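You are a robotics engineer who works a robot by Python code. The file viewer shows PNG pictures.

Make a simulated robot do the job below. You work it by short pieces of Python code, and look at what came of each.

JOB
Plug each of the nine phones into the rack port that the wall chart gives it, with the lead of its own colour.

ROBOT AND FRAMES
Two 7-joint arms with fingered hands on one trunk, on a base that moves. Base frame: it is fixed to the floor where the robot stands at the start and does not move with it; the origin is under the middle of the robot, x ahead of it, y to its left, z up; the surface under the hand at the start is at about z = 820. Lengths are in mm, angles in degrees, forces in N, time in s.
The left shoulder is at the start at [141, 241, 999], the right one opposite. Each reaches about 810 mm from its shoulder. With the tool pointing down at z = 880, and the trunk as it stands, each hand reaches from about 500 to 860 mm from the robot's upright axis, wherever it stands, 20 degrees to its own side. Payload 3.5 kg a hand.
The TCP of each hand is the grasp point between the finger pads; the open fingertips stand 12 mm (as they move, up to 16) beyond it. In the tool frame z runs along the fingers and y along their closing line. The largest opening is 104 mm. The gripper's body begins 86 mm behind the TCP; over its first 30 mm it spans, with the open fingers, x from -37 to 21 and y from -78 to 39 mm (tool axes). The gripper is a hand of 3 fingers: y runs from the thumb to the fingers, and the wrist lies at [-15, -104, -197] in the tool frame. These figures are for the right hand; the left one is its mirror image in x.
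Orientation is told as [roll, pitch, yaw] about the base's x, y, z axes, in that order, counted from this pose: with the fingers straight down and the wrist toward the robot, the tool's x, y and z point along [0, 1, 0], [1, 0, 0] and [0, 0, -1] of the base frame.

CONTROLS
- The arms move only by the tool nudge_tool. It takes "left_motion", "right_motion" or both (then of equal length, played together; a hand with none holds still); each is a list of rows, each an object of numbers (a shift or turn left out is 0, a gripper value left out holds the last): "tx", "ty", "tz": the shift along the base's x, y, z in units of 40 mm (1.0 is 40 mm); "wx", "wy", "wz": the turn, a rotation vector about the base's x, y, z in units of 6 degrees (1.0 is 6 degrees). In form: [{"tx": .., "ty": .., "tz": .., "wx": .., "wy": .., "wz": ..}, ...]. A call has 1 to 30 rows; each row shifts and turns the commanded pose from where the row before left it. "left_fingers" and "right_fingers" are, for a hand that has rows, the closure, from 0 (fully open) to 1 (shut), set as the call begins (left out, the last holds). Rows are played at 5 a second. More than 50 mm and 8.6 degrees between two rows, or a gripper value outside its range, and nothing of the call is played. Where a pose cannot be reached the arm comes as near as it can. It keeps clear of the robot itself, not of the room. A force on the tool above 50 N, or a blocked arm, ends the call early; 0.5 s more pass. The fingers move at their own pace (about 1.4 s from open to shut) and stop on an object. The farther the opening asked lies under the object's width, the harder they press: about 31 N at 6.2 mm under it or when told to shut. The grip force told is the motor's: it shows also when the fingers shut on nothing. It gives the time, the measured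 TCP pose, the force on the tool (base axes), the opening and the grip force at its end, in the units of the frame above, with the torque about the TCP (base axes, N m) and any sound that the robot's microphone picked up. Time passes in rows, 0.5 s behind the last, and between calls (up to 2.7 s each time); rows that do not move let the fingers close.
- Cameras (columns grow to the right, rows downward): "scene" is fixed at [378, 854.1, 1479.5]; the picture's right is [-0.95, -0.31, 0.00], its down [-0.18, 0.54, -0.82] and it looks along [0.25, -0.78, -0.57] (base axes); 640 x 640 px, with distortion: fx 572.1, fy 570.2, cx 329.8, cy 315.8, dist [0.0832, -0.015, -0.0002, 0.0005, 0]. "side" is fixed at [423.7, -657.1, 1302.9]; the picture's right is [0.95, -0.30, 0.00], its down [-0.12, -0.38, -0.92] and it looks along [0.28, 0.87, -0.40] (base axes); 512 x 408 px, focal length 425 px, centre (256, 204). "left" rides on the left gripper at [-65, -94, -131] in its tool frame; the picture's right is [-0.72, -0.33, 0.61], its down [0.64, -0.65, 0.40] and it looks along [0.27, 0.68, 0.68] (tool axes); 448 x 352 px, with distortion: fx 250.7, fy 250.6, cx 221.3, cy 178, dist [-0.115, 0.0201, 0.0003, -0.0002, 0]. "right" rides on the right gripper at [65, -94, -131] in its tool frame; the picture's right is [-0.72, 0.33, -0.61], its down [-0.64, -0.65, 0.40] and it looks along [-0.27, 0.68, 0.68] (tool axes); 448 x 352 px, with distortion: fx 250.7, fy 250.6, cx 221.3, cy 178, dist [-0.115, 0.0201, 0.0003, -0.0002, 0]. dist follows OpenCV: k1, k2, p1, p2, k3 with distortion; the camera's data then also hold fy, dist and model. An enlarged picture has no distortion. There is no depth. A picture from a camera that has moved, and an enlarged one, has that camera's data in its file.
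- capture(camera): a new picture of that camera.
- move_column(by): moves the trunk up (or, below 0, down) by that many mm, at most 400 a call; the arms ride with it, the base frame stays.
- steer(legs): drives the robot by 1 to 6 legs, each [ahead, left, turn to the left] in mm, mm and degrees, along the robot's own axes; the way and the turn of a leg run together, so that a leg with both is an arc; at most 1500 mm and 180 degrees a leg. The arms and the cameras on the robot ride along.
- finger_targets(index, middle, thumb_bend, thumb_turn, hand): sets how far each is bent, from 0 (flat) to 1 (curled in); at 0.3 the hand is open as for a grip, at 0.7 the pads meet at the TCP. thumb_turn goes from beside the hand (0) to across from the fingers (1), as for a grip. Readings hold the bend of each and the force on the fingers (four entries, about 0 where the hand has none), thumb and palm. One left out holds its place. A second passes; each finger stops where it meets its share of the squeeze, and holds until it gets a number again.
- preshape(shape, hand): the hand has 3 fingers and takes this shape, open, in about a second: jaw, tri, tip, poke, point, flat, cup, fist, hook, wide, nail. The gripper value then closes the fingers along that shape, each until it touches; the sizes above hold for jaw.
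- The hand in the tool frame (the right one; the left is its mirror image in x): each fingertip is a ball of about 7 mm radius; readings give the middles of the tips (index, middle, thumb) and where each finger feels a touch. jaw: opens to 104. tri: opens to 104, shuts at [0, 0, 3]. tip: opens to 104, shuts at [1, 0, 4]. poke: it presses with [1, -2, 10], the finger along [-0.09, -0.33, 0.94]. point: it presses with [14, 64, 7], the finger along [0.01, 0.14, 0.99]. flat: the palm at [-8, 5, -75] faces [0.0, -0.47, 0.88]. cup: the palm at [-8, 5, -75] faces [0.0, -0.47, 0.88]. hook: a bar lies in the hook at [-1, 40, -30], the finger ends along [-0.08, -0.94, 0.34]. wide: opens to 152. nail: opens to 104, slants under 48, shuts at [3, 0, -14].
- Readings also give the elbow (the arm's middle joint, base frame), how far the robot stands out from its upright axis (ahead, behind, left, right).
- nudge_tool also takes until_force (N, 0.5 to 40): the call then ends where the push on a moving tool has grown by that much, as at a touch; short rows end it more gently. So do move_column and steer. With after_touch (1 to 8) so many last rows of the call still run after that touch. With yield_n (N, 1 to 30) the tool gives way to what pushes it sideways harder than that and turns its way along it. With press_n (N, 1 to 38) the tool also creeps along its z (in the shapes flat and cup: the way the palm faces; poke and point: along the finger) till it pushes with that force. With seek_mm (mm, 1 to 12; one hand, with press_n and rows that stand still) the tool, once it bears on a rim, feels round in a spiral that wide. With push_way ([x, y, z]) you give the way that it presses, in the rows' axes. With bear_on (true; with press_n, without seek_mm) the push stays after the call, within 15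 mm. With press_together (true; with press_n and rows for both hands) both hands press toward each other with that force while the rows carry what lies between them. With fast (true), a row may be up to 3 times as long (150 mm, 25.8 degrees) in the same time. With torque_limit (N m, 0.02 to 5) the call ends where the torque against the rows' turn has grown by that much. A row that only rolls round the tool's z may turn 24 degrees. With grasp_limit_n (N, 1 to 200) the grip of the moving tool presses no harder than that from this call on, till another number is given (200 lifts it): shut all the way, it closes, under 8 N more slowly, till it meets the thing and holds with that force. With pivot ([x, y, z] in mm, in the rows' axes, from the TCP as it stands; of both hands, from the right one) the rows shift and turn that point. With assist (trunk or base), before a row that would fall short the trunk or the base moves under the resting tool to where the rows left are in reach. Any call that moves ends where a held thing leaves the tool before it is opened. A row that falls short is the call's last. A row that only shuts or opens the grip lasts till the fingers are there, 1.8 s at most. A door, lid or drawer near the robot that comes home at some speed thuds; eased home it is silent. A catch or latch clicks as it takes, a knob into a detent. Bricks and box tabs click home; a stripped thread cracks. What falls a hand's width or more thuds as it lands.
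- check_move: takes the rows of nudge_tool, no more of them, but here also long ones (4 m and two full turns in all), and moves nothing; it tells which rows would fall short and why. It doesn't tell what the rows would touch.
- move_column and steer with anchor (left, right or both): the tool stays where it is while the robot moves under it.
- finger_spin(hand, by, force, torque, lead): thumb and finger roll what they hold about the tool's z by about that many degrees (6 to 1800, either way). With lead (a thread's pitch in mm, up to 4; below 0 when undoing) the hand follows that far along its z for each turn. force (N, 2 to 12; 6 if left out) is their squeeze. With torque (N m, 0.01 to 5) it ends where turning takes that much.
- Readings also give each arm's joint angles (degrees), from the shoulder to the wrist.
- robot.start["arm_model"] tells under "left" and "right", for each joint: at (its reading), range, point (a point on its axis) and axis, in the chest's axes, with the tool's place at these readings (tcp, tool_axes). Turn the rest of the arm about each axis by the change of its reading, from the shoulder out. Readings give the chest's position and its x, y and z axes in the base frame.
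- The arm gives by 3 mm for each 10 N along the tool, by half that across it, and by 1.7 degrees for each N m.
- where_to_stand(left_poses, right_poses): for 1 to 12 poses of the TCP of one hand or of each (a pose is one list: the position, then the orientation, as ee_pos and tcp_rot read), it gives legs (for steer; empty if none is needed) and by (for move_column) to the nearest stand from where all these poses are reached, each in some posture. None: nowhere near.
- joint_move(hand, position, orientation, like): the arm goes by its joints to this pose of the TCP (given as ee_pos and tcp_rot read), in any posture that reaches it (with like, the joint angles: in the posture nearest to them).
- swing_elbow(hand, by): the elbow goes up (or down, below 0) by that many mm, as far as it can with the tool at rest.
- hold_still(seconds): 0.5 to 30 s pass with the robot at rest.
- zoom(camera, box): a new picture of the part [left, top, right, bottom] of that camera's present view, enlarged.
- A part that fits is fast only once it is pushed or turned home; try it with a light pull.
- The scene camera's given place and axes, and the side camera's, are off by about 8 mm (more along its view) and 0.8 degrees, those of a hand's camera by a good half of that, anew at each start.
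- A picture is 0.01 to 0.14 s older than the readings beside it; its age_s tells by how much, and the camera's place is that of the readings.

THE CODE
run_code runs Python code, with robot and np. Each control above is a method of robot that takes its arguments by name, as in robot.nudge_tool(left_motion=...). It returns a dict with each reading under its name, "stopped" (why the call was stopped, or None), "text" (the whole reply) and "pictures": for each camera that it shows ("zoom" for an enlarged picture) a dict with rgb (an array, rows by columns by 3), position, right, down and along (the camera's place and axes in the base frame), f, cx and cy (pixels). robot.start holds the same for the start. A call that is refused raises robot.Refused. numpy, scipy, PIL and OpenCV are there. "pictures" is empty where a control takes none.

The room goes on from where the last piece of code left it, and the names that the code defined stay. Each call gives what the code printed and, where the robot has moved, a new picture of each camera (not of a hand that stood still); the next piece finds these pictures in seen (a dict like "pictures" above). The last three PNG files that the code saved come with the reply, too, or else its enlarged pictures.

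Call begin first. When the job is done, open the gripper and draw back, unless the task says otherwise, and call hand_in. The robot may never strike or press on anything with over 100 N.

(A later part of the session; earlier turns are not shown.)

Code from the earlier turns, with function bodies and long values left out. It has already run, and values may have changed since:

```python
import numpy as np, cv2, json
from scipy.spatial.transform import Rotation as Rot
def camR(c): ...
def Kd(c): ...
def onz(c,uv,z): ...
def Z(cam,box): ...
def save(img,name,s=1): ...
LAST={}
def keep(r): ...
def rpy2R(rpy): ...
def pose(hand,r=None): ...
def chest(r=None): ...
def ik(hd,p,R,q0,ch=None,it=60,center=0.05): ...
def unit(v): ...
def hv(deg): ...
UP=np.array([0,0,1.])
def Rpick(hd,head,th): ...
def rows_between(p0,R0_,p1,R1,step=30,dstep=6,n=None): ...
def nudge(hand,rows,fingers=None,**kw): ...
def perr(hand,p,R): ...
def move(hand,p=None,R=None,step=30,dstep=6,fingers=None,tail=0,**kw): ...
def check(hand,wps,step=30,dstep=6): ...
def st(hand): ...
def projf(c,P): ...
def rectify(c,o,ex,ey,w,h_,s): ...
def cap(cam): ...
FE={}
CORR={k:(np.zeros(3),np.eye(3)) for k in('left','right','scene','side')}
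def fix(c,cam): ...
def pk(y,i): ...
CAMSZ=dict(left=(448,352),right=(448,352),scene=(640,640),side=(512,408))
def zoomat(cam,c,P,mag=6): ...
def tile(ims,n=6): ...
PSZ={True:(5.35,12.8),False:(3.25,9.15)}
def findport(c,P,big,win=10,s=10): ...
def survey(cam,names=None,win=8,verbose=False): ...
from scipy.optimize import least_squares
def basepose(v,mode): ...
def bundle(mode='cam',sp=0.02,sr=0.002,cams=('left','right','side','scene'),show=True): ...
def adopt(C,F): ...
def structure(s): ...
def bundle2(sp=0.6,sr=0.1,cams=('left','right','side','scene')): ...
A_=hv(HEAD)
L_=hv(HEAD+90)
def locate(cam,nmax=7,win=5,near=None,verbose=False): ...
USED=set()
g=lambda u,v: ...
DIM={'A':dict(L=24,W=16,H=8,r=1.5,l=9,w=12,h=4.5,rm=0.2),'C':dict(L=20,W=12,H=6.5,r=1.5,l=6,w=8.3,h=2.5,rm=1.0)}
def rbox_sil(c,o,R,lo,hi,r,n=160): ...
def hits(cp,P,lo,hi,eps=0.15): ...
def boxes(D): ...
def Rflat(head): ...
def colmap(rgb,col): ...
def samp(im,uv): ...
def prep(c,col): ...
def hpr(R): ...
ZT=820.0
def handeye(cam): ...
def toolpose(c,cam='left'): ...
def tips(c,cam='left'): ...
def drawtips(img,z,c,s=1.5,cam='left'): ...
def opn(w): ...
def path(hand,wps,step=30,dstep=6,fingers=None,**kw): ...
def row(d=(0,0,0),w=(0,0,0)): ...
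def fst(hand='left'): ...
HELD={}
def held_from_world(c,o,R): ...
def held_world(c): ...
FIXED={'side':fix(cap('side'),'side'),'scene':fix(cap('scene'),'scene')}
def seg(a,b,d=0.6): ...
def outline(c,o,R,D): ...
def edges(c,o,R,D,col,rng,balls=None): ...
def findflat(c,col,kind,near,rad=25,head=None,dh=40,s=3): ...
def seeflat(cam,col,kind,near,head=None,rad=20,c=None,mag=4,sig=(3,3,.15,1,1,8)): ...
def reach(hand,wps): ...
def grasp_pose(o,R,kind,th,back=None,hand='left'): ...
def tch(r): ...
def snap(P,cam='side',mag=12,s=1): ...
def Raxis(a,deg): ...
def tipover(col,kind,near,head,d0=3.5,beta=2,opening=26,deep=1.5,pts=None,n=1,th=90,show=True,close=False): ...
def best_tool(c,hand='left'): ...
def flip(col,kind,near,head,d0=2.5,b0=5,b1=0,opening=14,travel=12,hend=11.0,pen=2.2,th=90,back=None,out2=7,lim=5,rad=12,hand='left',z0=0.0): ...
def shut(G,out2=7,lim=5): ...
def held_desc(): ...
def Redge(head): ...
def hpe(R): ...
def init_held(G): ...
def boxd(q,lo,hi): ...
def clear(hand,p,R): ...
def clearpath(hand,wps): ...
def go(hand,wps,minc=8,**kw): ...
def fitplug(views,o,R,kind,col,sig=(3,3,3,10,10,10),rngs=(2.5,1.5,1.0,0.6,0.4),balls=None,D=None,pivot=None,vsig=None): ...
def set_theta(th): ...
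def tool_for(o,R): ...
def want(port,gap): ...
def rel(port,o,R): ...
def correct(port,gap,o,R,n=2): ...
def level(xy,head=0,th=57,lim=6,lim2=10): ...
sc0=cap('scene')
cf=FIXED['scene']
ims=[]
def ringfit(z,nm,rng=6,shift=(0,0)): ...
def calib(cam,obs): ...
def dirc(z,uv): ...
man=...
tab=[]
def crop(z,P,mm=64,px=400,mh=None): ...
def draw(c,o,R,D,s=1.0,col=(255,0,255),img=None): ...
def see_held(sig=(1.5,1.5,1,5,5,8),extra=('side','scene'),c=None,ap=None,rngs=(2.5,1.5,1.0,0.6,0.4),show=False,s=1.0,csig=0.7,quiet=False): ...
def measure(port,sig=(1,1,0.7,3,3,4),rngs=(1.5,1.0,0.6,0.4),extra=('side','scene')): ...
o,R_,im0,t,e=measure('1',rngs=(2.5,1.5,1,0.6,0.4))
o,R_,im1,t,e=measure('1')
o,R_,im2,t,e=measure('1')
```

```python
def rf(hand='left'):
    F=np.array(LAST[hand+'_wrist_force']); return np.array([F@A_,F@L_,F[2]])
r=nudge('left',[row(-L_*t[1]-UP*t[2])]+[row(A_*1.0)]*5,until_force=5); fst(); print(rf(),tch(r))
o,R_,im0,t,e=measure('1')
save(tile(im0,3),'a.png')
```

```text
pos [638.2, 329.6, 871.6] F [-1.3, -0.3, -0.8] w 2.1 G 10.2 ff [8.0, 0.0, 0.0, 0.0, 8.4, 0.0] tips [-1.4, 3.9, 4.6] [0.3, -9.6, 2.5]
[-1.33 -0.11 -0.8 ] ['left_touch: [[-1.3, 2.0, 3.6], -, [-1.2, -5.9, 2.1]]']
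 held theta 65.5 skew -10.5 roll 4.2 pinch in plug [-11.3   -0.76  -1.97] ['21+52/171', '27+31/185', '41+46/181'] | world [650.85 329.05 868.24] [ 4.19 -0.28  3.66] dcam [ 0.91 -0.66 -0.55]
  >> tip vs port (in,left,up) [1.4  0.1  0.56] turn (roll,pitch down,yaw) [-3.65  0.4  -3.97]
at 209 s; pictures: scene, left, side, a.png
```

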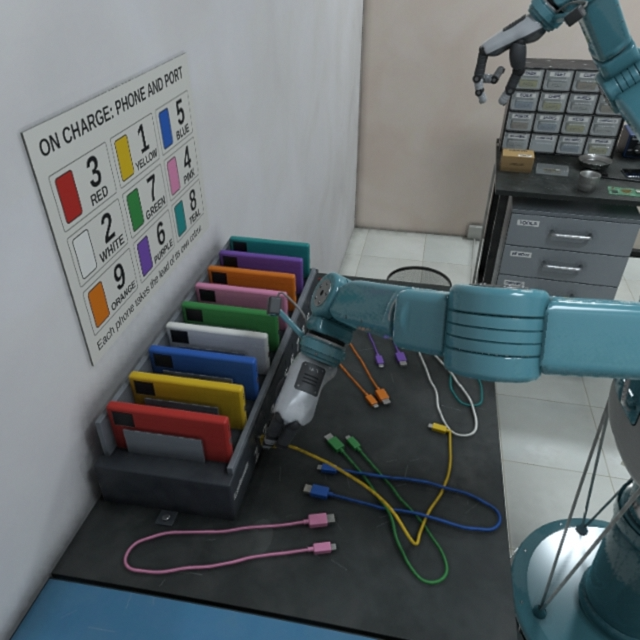

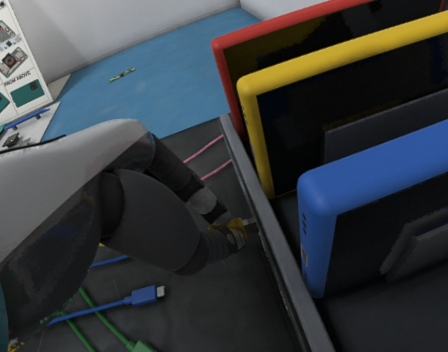

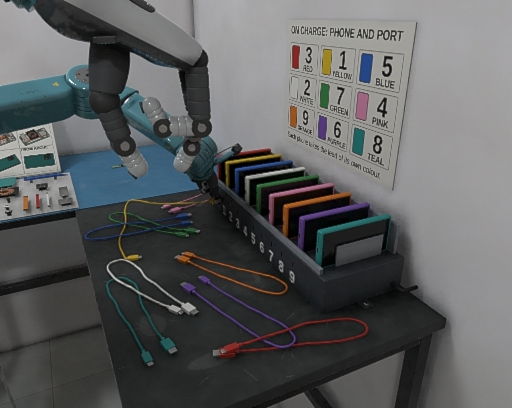

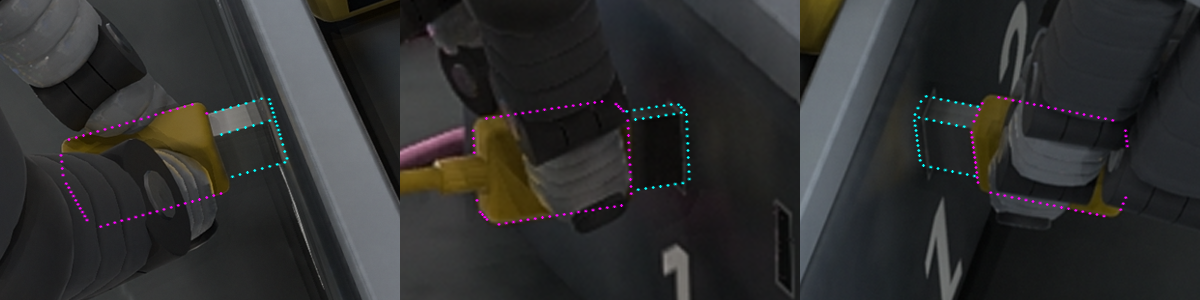

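```python
CLIP={'P':None}
_outline0=outline
def outline(c,o,R,D):
    P,N,k=_outline0(c,o,R,D)
    if CLIP['P'] is not None:
        m=((o+P@R.T-CLIP['P'])@A_<-0.5)|(k==0); P,N,k=P[m],N[m],k[m]
    return P,N,k
CLIP['P']=FE['1']
r=nudge('left',[row(-L_*1.2-UP*0.4)]+[row(A_*1.0)]*4,until_force=6); fst(); print(rf(),tch(r))
o,R_,im0,t,e=measure('1',sig=(2,1,0.7,4,4,4),rngs=(2.5,1.5,1,0.6,0.4))
save(tile(im0,3),'a.png')
```

```text
pos [642.0, 329.8, 870.9] F [-5.5, 0.0, 0.6] w 1.4 G 10.3 ff [8.3, 0.0, 0.1, 0.1, 7.5, 0.0] tips [-1.4, 3.9, 4.6] [0.3, -9.6, 2.5]
[-5.44  0.78  0.6 ] ['left_touch: [[-0.8, 3.3, 4.0], -, [-0.3, -6.3, 2.1]]']
 held theta 67.2 skew -7.9 roll 3.0 pinch in plug [-10.44  -0.28  -1.42] ['42+23/153', '29+15/143', '41+25/140'] | world [652.9  328.74 867.64] [6.76 1.33 2.16] dcam [-0.28 -0.08 -0.86]
  >> tip vs port (in,left,up) [ 3.41 -0.04  0.24] turn (roll,pitch down,yaw) [-2.18 -1.3  -1.43]
at 210 s; pictures: scene, side, a.png
```

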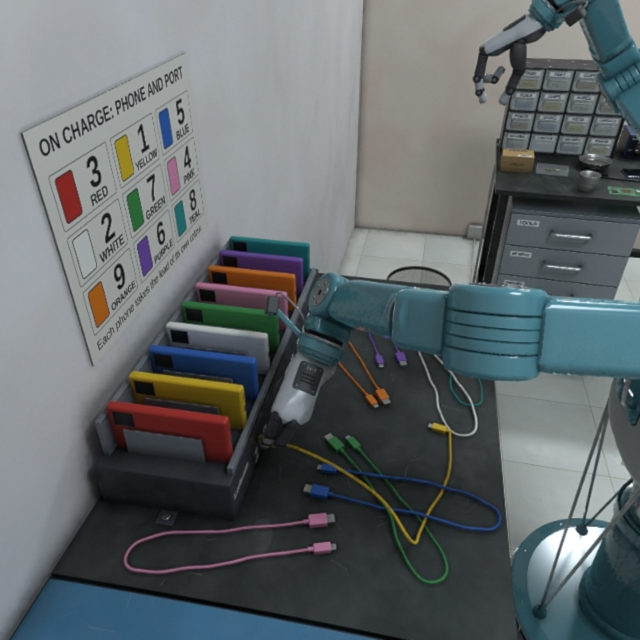

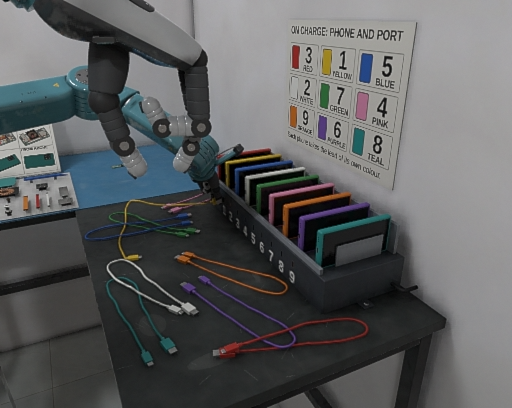

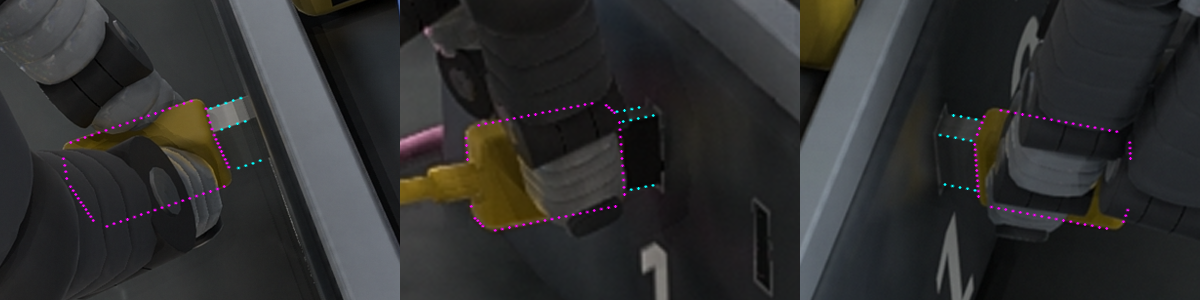

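```python
o,R_,im0,t,e=measure('1',sig=(2,1,0.7,4,4,4),rngs=(2.5,1.5,1,0.6,0.4))
r=nudge('left',[row(A_*2.0)]*5,until_force=10); fst(); print(rf(),tch(r))
o,R_,im1,t,e=measure('1',sig=(3,1,0.7,4,4,4),rngs=(3.5,2.5,1.5,1,0.6,0.4))
save(tile(im0+im1,3),'a.png')
```

```text
held theta 67.0 skew -7.9 roll 2.9 pinch in plug [-10.43  -0.11  -1.27] ['45+25/153', '28+12/143', '41+23/140'] | world [652.89 328.74 867.71] [6.77 1.13 2.  ] dcam [-0.26 -0.22 -0.58]
  >> tip vs port (in,left,up) [ 3.4  -0.04  0.28] turn (roll,pitch down,yaw) [-2.01 -1.1  -1.42]
  pos [651.4, 330.3, 869.3] F [-6.8, -1.1, 0.0] w 1.4 G 10.0 ff [8.2, 0.1, 0.0, 0.0, 8.1, 0.0] tips [-1.4, 3.9, 4.6] [-0.3, -7.1, 2.0]
[-6.89 -0.12  0.  ] ['left_touch: [[-1.1, 3.0, 4.3], -, [-1.3, -6.3, 1.7]]']
 held theta 69.1 skew -5.9 roll 2.8 pinch in plug [-3.61 -0.3  -1.54] ['7+0/141', '50+0/129', '21+0/127'] | world [655.78 328.97 866.97] [8.78 3.03 1.76] dcam [-0.11  0.18  0.4 ]
  >> tip vs port (in,left,up) [ 6.28  0.13 -0.13] turn (roll,pitch down,yaw) [-1.75 -3.04  0.56]
at 212 s; pictures: scene, left, side, a.png
```

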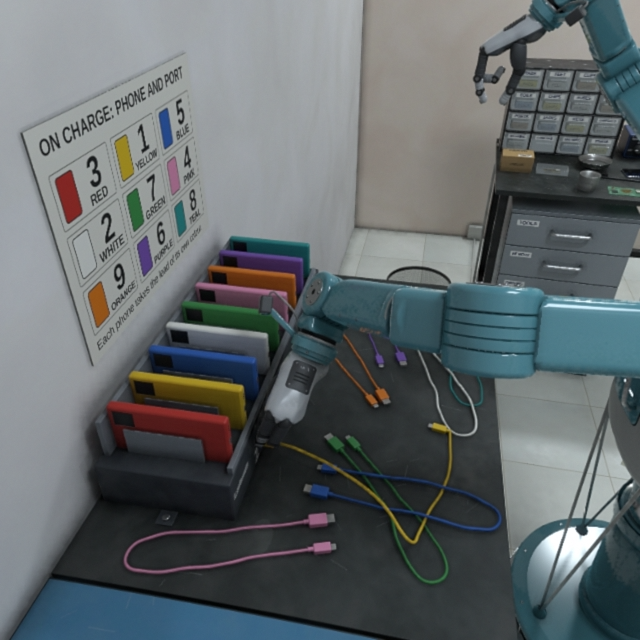

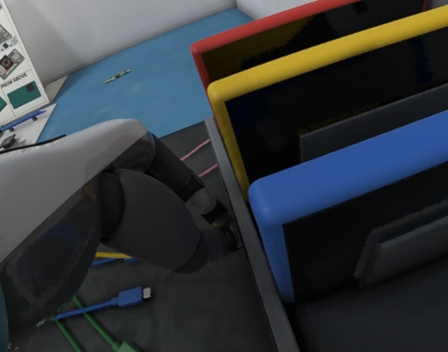

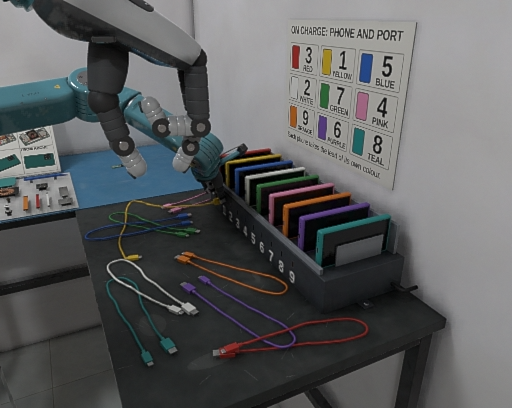

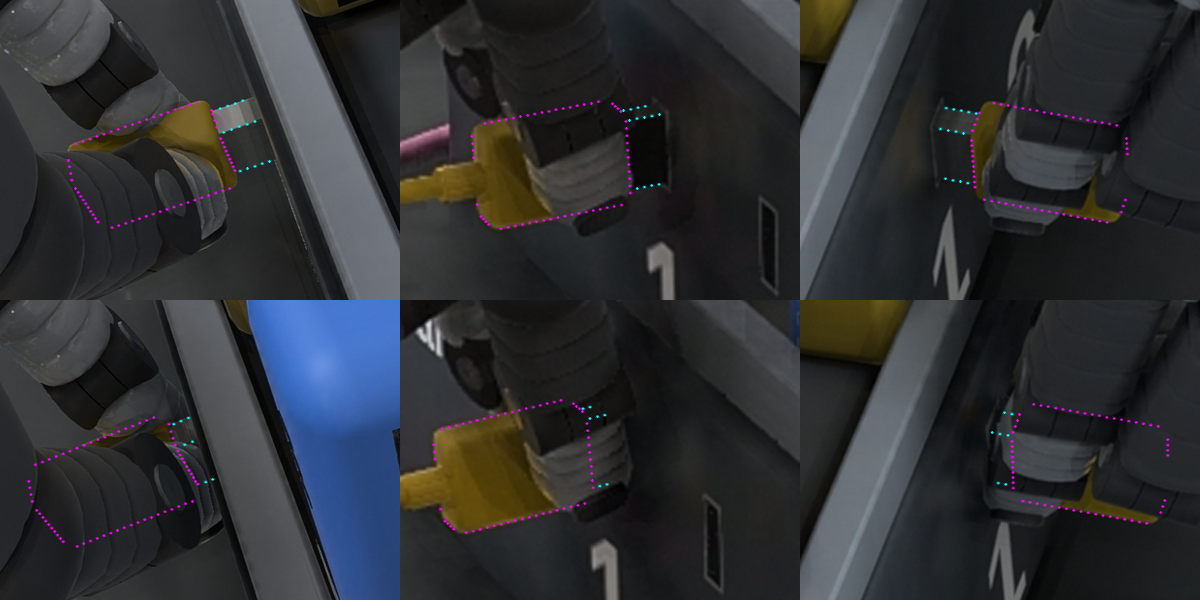

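```python
def pinch_world(c):
    p,Rt=toolpose(c); t=np.array(LAST['left_fingertips']); return p+Rt@np.array([0,-0.7,3.5])
def see_fixed(o,R,col,kind,sig=(3,0.5,0.5,2,2,2),rngs=(3,2,1.2,0.7,0.4),cams=('side','scene')):
    D=DIM[kind]; cen=o-R[:,0]*8; vs=[fix(zoomat(e,FIXED[e],cen,6),e) for e in cams]
    o,R,info=fitplug(vs,o,R,kind,col,sig=sig,rngs=rngs,pivot=[0,0,0],vsig=[0.1]*len(vs)); print(' fixed',info,end=' ')
    return o,R,[draw(crop(v,cen),o-t_,R,D) for v,t_ in zip(vs,fitplug.T)]
r=nudge('left',[row(-A_*1.5),{},{}],fingers=opn(15)); fst()
r=nudge('left',[row(-A_*8)]*3); fst()
o,R_,im0=see_fixed(o,R_,'yellow','A'); print(rel('1',o,R_))
c=fix(cap('left'),'left'); pw=pinch_world(c); tgt=o-A_*28; print(tgt-pw)
r=nudge('left',[row((tgt-pw)/2)]*2); r=nudge('left',[{}]*3,fingers=1,grasp_limit_n=8); fst(); print(tch(r))
o,R_,im1=see_fixed(o,R_,'yellow','A',sig=(1,0.5,0.5,2,2,2)); print(rel('1',o,R_))
save(tile(im0+im1,2),'a.png')
```

```text
pos [651.0, 330.7, 869.7] F [-2.8, 0.3, 1.3] w 18.9 G 0.0 ff [0.0, 0.0, 0.0, 0.0, 2.2, 0.0] tips [0.1, 15.7, 4.9] [1.8, -16.4, 2.4]
  pos [628.3, 328.1, 871.0] F [-0.3, 0.2, 0.1] w 14.6 G 0.0 ff [0.0, 0.0, 0.0, 0.0, 0.0, 0.0] tips [0.1, 14.8, 4.3] [-0.4, -15.7, 3.1]
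 fixed ['48+12/129', '90+8/127'] (array([6.33, 0.1 , 0.17]), array([ 0.92, -3.48,  1.07]))
[-1.27 -2.37 -0.94]
  pos [624.6, 324.2, 869.4] F [-5.4, -0.1, -0.2] w 0.1 G 8.0 ff [4.9, 0.0, 0.0, 0.1, 2.8, 0.1] tips [-1.9, 5.0, 4.0] [1.3, -4.8, 2.6]
['left_touch: [[-5.3, 3.1, 4.9], -, [-3.9, -3.3, 4.7]]']
 fixed ['69+12/128', '96+8/127'] (array([6.24, 0.17, 0.27]), array([ 2.15, -4.29,  2.25]))
at 216 s; pictures: scene, left, side, a.png
```

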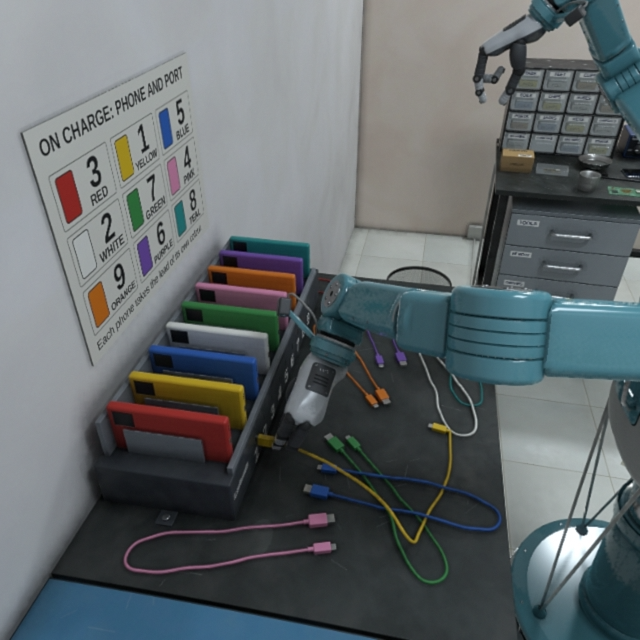

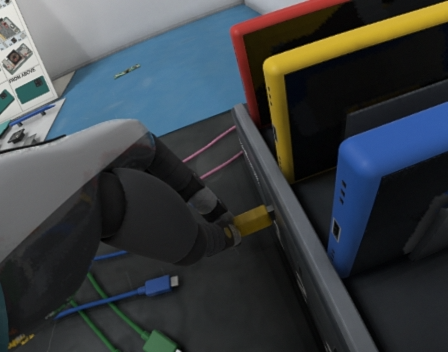

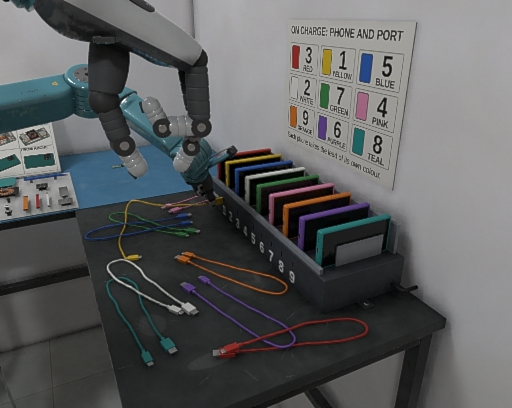

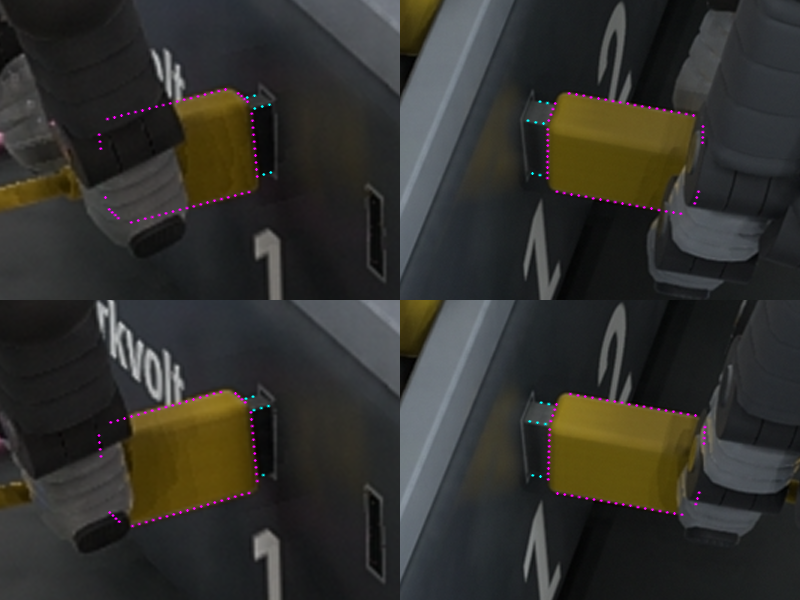

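```python
r=nudge('left',[row(A_*1.0+UP*0.2)]*7,until_force=12); fst(); print(rf(),tch(r)); print(r['text'].split('\n')[-2:])
o,R_,im1=see_fixed(o+A_*2,R_,'yellow','A'); print(rel('1',o,R_))
save(tile(im1,2),'a.png')
```

```text
pos [629.2, 324.9, 870.5] F [-10.8, 0.7, -0.5] w 0.1 G 7.7 ff [11.7, 0.0, 0.0, 0.0, 3.9, 0.1] tips [-1.9, 5.0, 4.0] [1.3, -2.9, 2.1]
[-10.59   2.23  -0.5 ] ['left_touch: [[-4.8, 3.3, 5.5], -, [-3.6, -2.1, 3.2]]']
['chest axes: [[0.9791, 0.0, -0.2033], [0.0, 1.0, 0.0], [0.2033, 0.0, 0.9791]]', 'heard: snap']
 fixed ['74+0/116', '93+0/113'] (array([10.41,  0.04,  0.19]), array([ 1.83, -1.39,  0.58]))
at 218 s; pictures: scene, left, side, a.png
```

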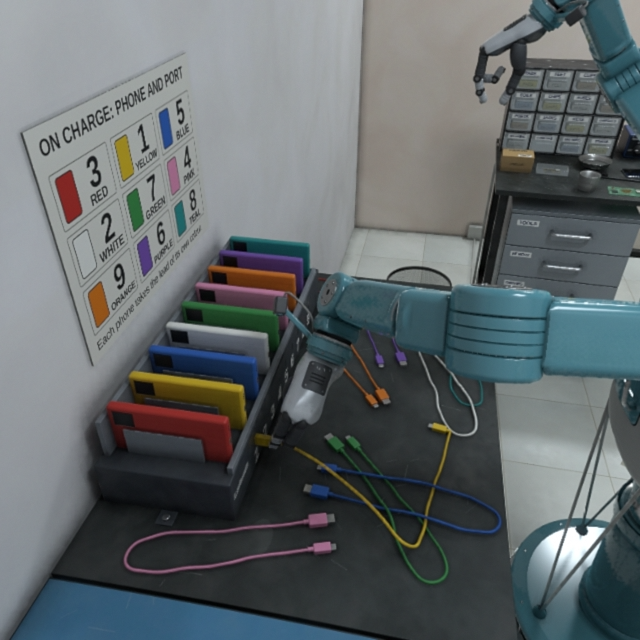

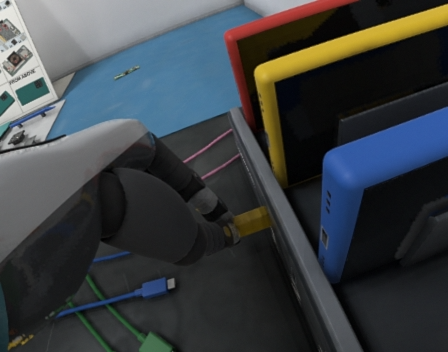

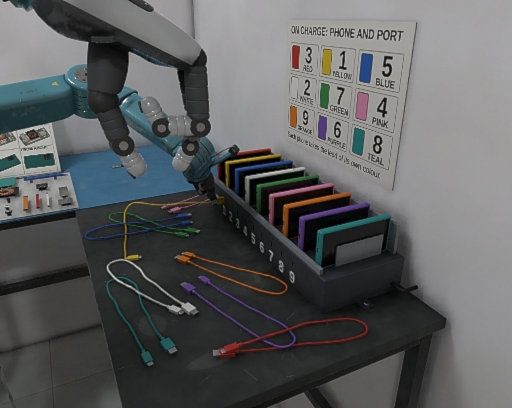

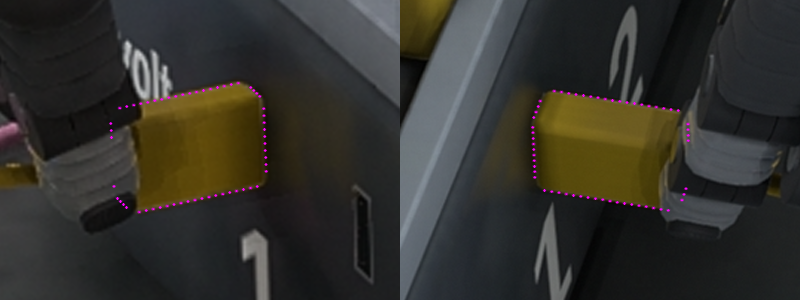

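```python
def tch(r): return [l for l in r['text'].split('\n') if 'touch' in l or 'heard' in l]
r=nudge('left',[row(-A_*2),row(-A_*1),{}],fingers=opn(18)); fst()
r=nudge('left',[row(-A_*6+UP*10)]*2+[row(-A_*10+UP*20)]*3); fst()
USED.add('1'); CLIP['P']=None
o,R_,im1=see_fixed(o,R_,'yellow','A'); print(rel('1',o,R_))
PARK=([430,520,1080],Rpick('left',-30,80))
go('left',[([500,420,1020],Rpick('left',-10,70)),PARK],step=40); st('left')
def topview(cam='scene',x0=330,x1=800,y0=-280,y1=580,s=1.3,name='top.png',z=ZT+4,tiles=True,gridmm=50):
    cen=np.array([(x0+x1)/2,(y0+y1)/2,z]); c=FIXED[cam]; W,H=CAMSZ[cam]
    uv=projf(c,np.array([[x,y,z] for x in(x0,x1) for y in(y0,y1)])); l,t=np.maximum(uv.min(0),0); r_,b=np.minimum(uv.max(0),[W,H])
    out=None; n=2 if tiles else 1
    for i in range(n):
        for j in range(n):
            zz=fix(Z(cam,[max(l+(r_-l)*i/n-4,0),max(t+(b-t)*j/n-4,0),min(l+(r_-l)*(i+1)/n+4,W),min(t+(b-t)*(j+1)/n+4,H)]),cam)
            zz['rgb']=np.maximum(zz['rgb'],1); im=rectify(zz,cen,[0,-1,0],[-1,0,0],y1-y0,x1-x0,s)
            m=cv2.erode((im.min(2)>0).astype(np.uint8),np.ones((5,5),np.uint8))>0
            out=np.zeros_like(im) if out is None else out; out[m]=im[m]
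    out=np.clip(255*(out/255.)**0.8,0,255).astype(np.uint8)
    for x in range(int(np.ceil(x0/gridmm))*gridmm,int(x1),gridmm):
        v=int((x1-x)*s); cv2.putText(out,str(x),(2,v+4),0,.4,(255,255,0),1)
        for y in range(int(np.ceil(y0/gridmm))*gridmm,int(y1),gridmm): cv2.drawMarker(out,(int((y1-y)*s),v),(200,200,120),cv2.MARKER_CROSS,5,1)
    for y in range(int(np.ceil(y0/gridmm))*gridmm,int(y1),gridmm): cv2.putText(out,str(y),(int((y1-y)*s)-12,out.shape[0]-4),0,.4,(255,255,0),1)
    if name: save(out,name)
    return out
_=topview()
```

```text
pos [632.2, 324.1, 871.3] F [-0.5, 0.6, 0.0] w 20.1 G 0.1 ff [0.0, 0.0, 0.0, 0.0, 0.0, 0.0] tips [-0.2, 16.6, 4.0] [-0.2, -17.2, 2.6]
  pos [589.4, 319.7, 950.4] F [-0.4, 0.2, 0.2] w 20.3 G 0.0 ff [0.1, 0.0, 0.0, 0.0, 0.1, 0.0] tips [-1.0, 15.9, 4.2] [-0.2, -17.2, 2.6]
 fixed ['91+0/184', '107+4/182'] (array([10.35, -0.09,  0.15]), array([ 1.64, -1.14,  0.34]))
left [ 429.3  518.7 1080.9] z [ 0.15 -0.09 -0.98] y [ 0.5   0.87 -0.  ] q [159.7, 91.7, -115.0, 116.0, -113.7, 105.0, -103.4] F [0.0, 0.0, 0.3] w 20.3 0.1
at 223 s; pictures: scene, left, side, top.png
```

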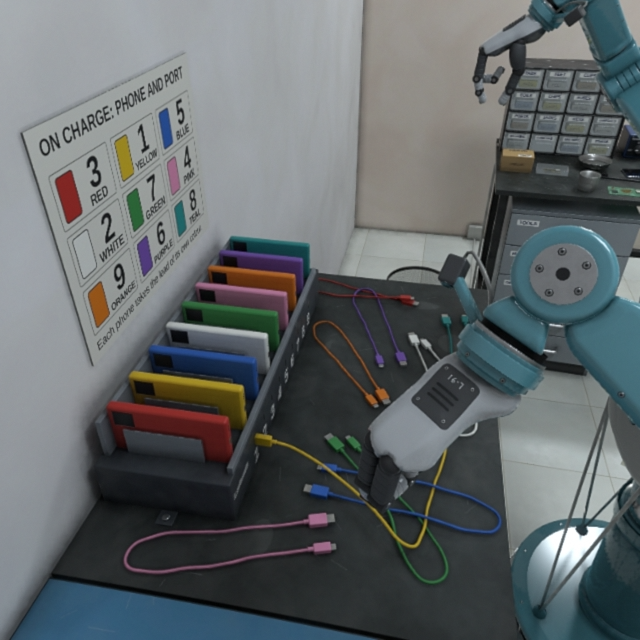

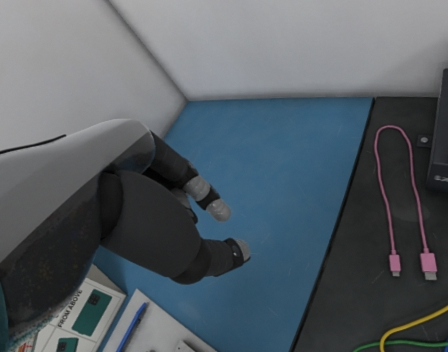

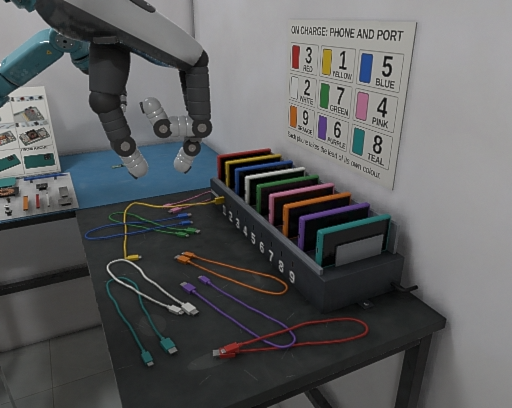

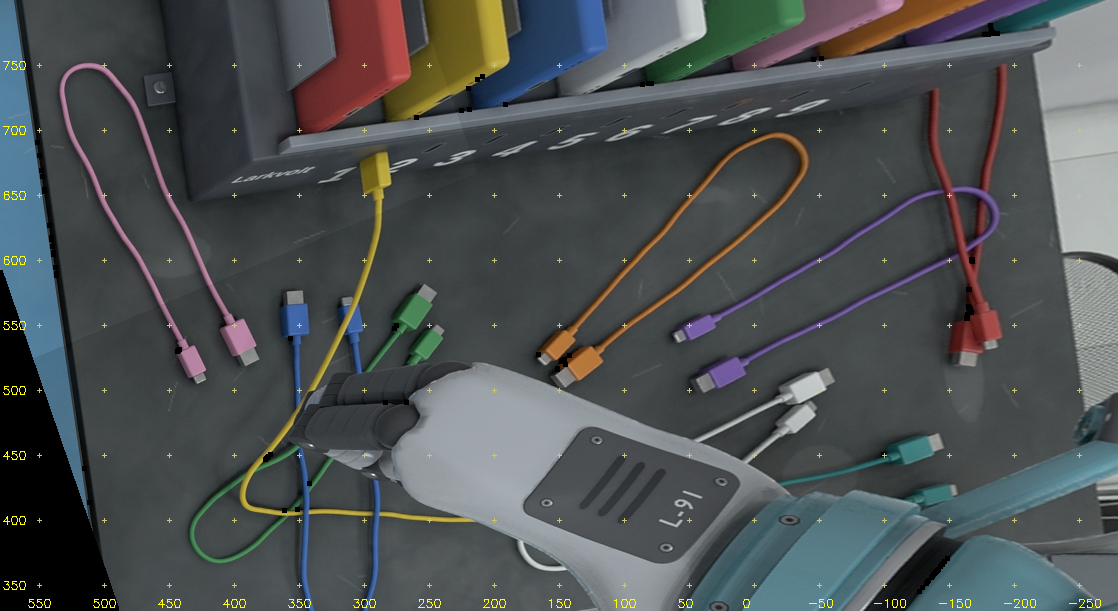

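```python
def park(dy=None):
    y=LAST['robot x, y, heading'][1]
    go('left',[([400,y+250,1200],Rpick('left',-30,85))],step=40)
park(); st('left')
cp,cR=chest()
def marg(p,R,dx,dy,q0=(105,30,-115,85,-110,95,-10)):
    q,err,P,mg=ik('left',np.array(p,float),R,q0,ch=(cp+np.array([dx,dy,0]),cR),it=40)
    return '  --     ' if err[0]>2 else '%3d/%3d/%3d'%(mg,q[3],q[5])
for dx in (0,50):
  print('dx',dx)
  for nm in ['2','4','6','9','red','green','teal']:
    print('%6s'%nm,' | '.join(marg(FE[nm]-A_*12,Rpick('left',14,62),dx,dy) for dy in (100,0,-100,-200,-300)))
_=topview()
```

```text
left [ 401.2  249.4 1200.9] z [ 0.08 -0.04 -1.  ] y [0.49 0.87 0.01] q [166.0, 42.1, -107.1, 114.7, -71.6, 115.4, -59.6] F [0.0, -0.4, 0.5] w 20.3 0.0
dx 0
     2  18/ 63/ 96 |  21/ 74/ 93 |  25/ 76/ 89 |  32/ 71/ 82 |  34/ 57/ 70
     4   9/ 34/ 98 |  19/ 60/ 95 |  22/ 70/ 92 |  27/ 71/ 87 |  35/ 65/ 79
     6   --      |   9/ 29/ 96 |  20/ 56/ 94 |  24/ 65/ 90 |  29/ 66/ 85
     9   --      |   --      |   --      |  20/ 39/ 93 |  24/ 55/ 90
   red  18/ 79/ 96 |  21/ 81/ 93 |  27/ 75/ 87 |  36/ 61/ 76 |  24/ 26/ 59
 green   --      |  15/ 47/ 99 |  18/ 63/ 96 |  22/ 68/ 92 |  28/ 65/ 86
  teal   --      |   --      |   --      |   --      |  20/ 38/ 94
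dx 50
     2  16/ 81/ 98 |  18/ 90/ 96 |  20/ 92/ 94 |  27/ 88/ 87 |  30/ 76/ 76
     4  13/ 61/101 |  17/ 78/ 97 |  19/ 87/ 95 |  22/ 88/ 92 |  29/ 83/ 85
     6   --      |  14/ 59/100 |  17/ 76/ 97 |  20/ 84/ 94 |  24/ 84/ 90
     9   --      |   --      |   9/ 40/100 |  17/ 65/ 97 |  20/ 76/ 94
   red  15/ 94/ 99 |  16/ 96/ 98 |  22/ 91/ 92 |  32/ 79/ 82 |  35/ 57/ 67
 green   8/ 44/105 |  14/ 69/100 |  16/ 81/ 98 |  18/ 86/ 96 |  23/ 83/ 91
  teal   --      |   --      |   --      |  13/ 46/101 |  16/ 65/ 98
at 225 s; pictures: scene, left, side, top.png
```

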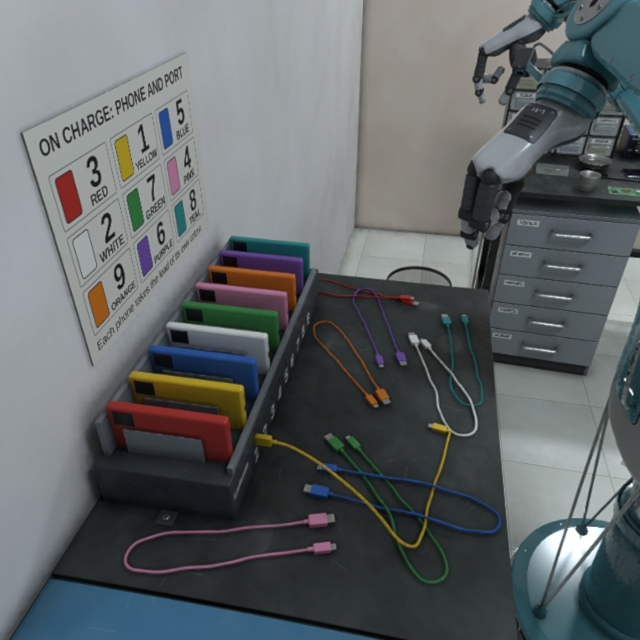

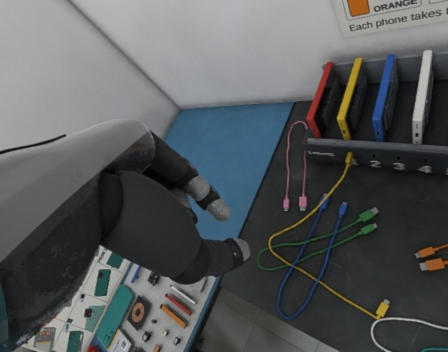

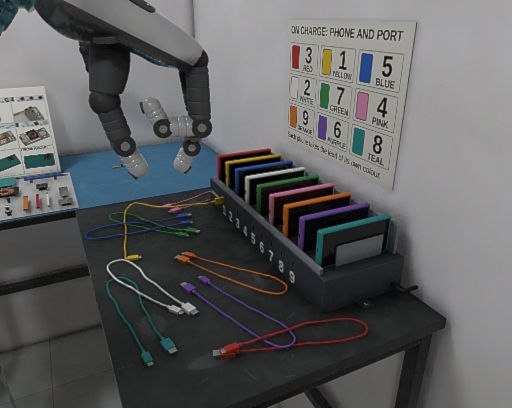

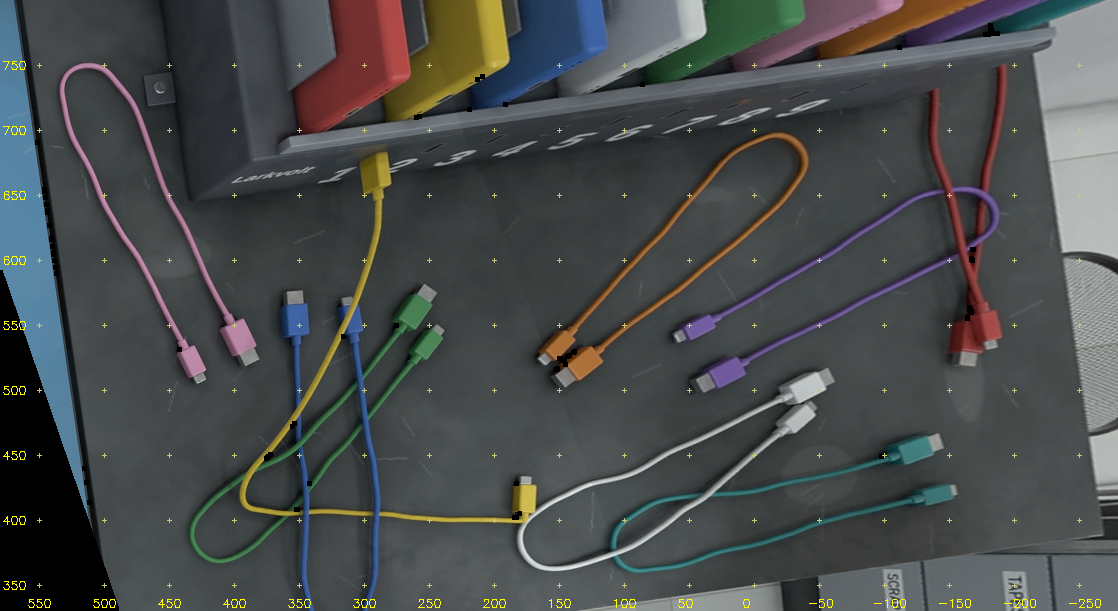

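```python
cr=cap('right'); print('stool',onz(cr,(148,275),450),onz(cr,(110,240),450),onz(cr,(70,320),0),'bin',onz(cr,(225,335),300))
wps=[([400,-420,1100],rpy2R([0,0,-30])),([330,-450,950],rpy2R([0,10,-30])),([260,-450,760],rpy2R([0,25,-20]))]
print(check('right',wps))
path('right',wps[:1],step=40); save(cap('right'),'a.png',1.5); st('right')
```

```text
stool [ 641.04 -528.18  450.  ] [ 666.04 -348.52  450.  ] [ 430.67 -453.42    0.  ] bin [  647.95 -1035.98   300.  ]
every row is in reach
right fingertips at the last pose, as now bent (base frame): [[274.0, -455.0, 749.0], [273.0, -465.0, 804.0], [244.0, -445.0, 765.0]]
right [ 401.1 -420.5 1098.9] z [ 0.  0. -1.] y [ 0.87 -0.5   0.  ] q [127.6, 87.2, -75.6, 127.7, 80.4, -106.9, 62.6] F [0.3, -0.2, 0.2] w 22.3 0.0
at 226 s; pictures: scene, right, side, a.png
```

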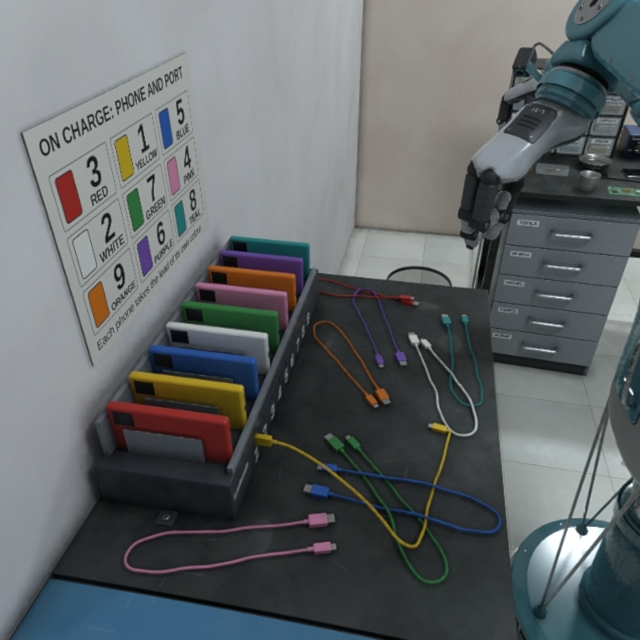

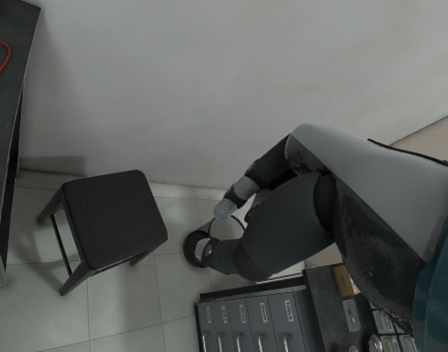

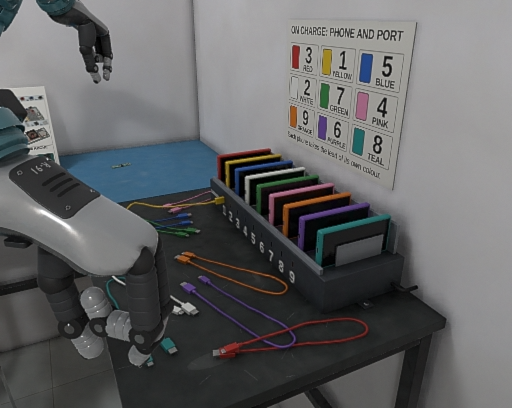

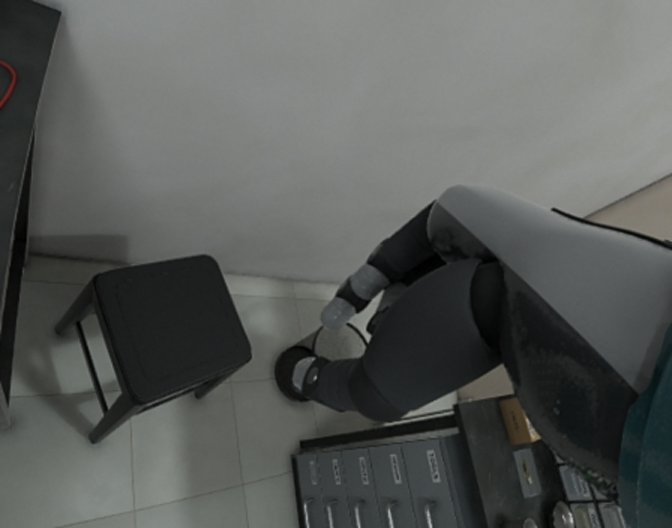

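```python
path('right',wps[1:],step=40); st('right'); print(LAST['right_elbow'])
r=keep(robot.steer(legs=[[20,-200,0]])); print(r['stopped'],r['robot x, y, heading'],r['stands out'])
go('left',[([520,200,1000],Rpick('left',-30,70))],step=40); st('left')
ap,c=locate('left',verbose=True)
save(np.zeros((4,4,3)),'n.png')
```

```text
right [ 258.6 -449.5  759. ] z [-0.4   0.15 -0.91] y [ 0.85 -0.31 -0.42] q [106.4, 113.8, -124.3, 129.9, 59.1, -59.9, 45.0] F [-0.5, -0.3, -0.7] w 22.3 0.1
[-5.2, -525.8, 1092.6]
None [19.9, -198.5, 0.0] [433.0, 240.0, 490.0, 594.0]
left [ 519.4  198.4 1001. ] z [ 0.29 -0.17 -0.94] y [ 0.5   0.87 -0.  ] q [142.2, 79.0, -120.7, 127.1, -119.7, 87.0, -66.8] F [0.5, -0.3, 0.0] w 20.3 0.1
locate left ['green', 'white', 'blue', '5', '6', '4', '3'] [ 1.27  1.23  0.12 -0.   -0.02 -0.08] max res 0.04
at 233 s; pictures: scene, right, left, side
```

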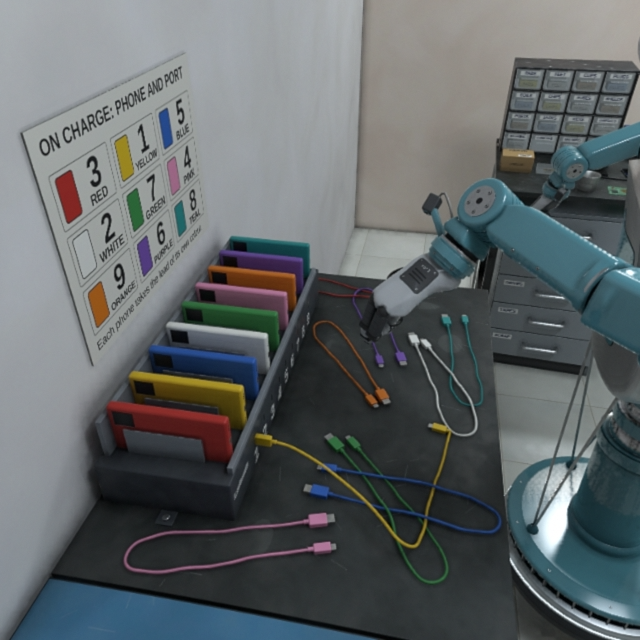

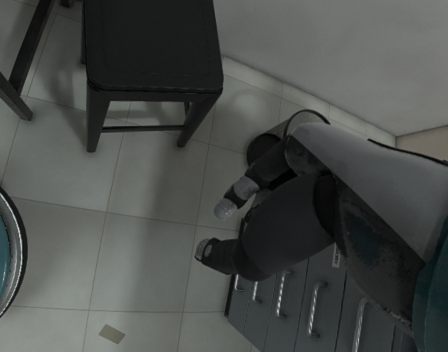

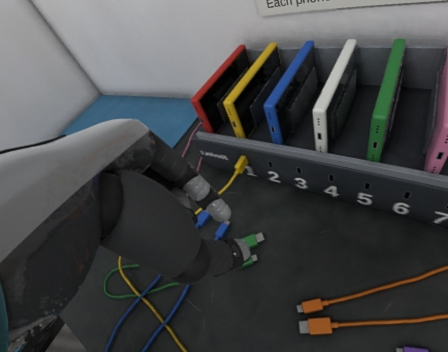

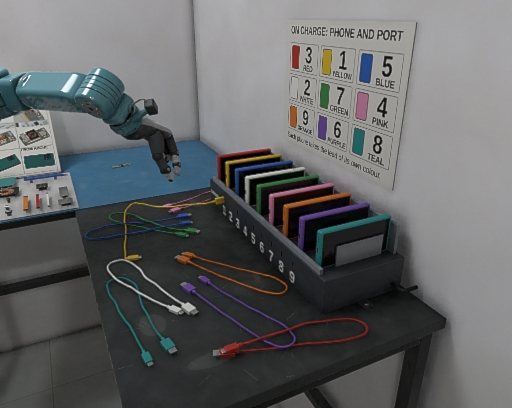

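```python
def curhead():
    p,R=pose('left'); y=R[:,1]; hh=np.degrees(np.arctan2(y[1],y[0]))-90
    while hh<-125: hh+=360
    while hh>=235: hh-=360
    return hh
def curtheta():
    p,R=pose('left'); a=hv(curhead()); return np.degrees(np.arctan2(-R[2,2],R[:,2]@a))
def unwrap(hh):
    while hh<-125: hh+=360
    while hh>=235: hh-=360
    return hh
def travel(xy,head,th=90,z=890,zs=None,Rend=None,**kw):
    """up to the travelling height, across while turning, and down to z"""
    p,R=pose('left'); h0,t0=curhead(),curtheta(); zs=zs or max(z,905); wps=[]
    if p[2]<zs-5: wps.append((np.array([p[0],p[1],zs]),R))
    n=max(1,int(np.ceil(abs(head-h0)/45))); z0=max(p[2],zs)
    for i in range(1,n+1):
        f=i/n; tt=t0+(th-t0)*f
        if i<n: tt=max(tt,85)
        wps.append((np.array([p[0]+(xy[0]-p[0])*f,p[1]+(xy[1]-p[1])*f,z0+(zs-z0)*f]),Rpick('left',h0+(head-h0)*f,tt)))
    if z<zs-1 or Rend is not None: wps.append((np.array([xy[0],xy[1],z]),wps[-1][1] if Rend is None else Rend))
    return go('left',wps,**kw)
def snap2(P,mm=70):
    return [crop(fix(zoomat(e,FIXED[e],P,6),e),P,mm,px=360)['rgb'] for e in('side','scene')]
def snap(P,cam='side',mag=12,s=1):
    return crop(fix(zoomat(cam,FIXED[cam],P,6),cam),P,80,px=400)['rgb']
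def look(col,kind,near,head=None,rad=20,cam='scene'):
    o,R,z=seeflat(cam,col,kind,near,head,rad=rad,mag=6); return o-R[:,0]*DIM[kind]['L']/2,unwrap(hpr(R)[0])
def grab(col,kind,cen,head,th=80,**kw):
    travel(cen,head,th,z=865,fingers=opn(14),step=40,dstep=8)
    G=flip(col,kind,cen,head,th=th,**kw); init_held(G)
    o,R,ims,c=see_held(sig=(2,1.5,1.5,8,6,6)); G['ims']+=ims
    return G
cen,hd_=look('purple','A',[513,25],118)
G=grab('purple','A',cen,hd_,th=80,hend=11.5,back=13.5); st('left')
save(tile(G['ims'],3),'a.png')
```

```text
scene purple A centre [512.8   24.5  824.02] [117.6   -0.84   0.36] 1.38 ['109+84/225']
  left purple A centre [512.77  25.87 824.06] [117.48  -0.54   0.4 ] 0.71 ['73+52/198']
  pos [515.4, 25.7, 833.2] F [0.0, -0.2, -0.4] w 13.7 G 0.2 ff [0.1, 0.0, 0.0, 0.0, 0.1, 0.0] tips [0.6, 12.9, 4.8] [1.8, -16.7, 2.9]
None
  pos [521.4, 28.3, 834.0] F [-0.2, 1.1, 0.4] w 3.1 G 5.0 ff [5.7, 0.0, 0.0, 0.1, 5.8, 0.0] tips [-1.2, 9.2, 3.5] [0.0, -10.4, 3.0]
[[-1.1, 4.5, 3.9], None, [-0.4, -3.5, 5.1]]
 held theta 81.3 skew -4.4 roll 8.2 pinch in plug [-13.02   1.14   0.56] ['56+69/197', '42+1/174', '54+84/224'] | world [517.01  40.78 829.89] [113.01   1.24   8.28] dcam [-0.3  -0.61 -0.45]
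left [521.4  28.3 834. ] z [-0.08  0.15 -0.99] y [-0.89 -0.46 -0.  ] q [105.7, 24.0, -121.2, 59.2, -44.7, 95.5, 56.7] F [-0.2, 1.1, 0.4] w 3.1 5.0
at 242 s; pictures: scene, left, side, a.png
```

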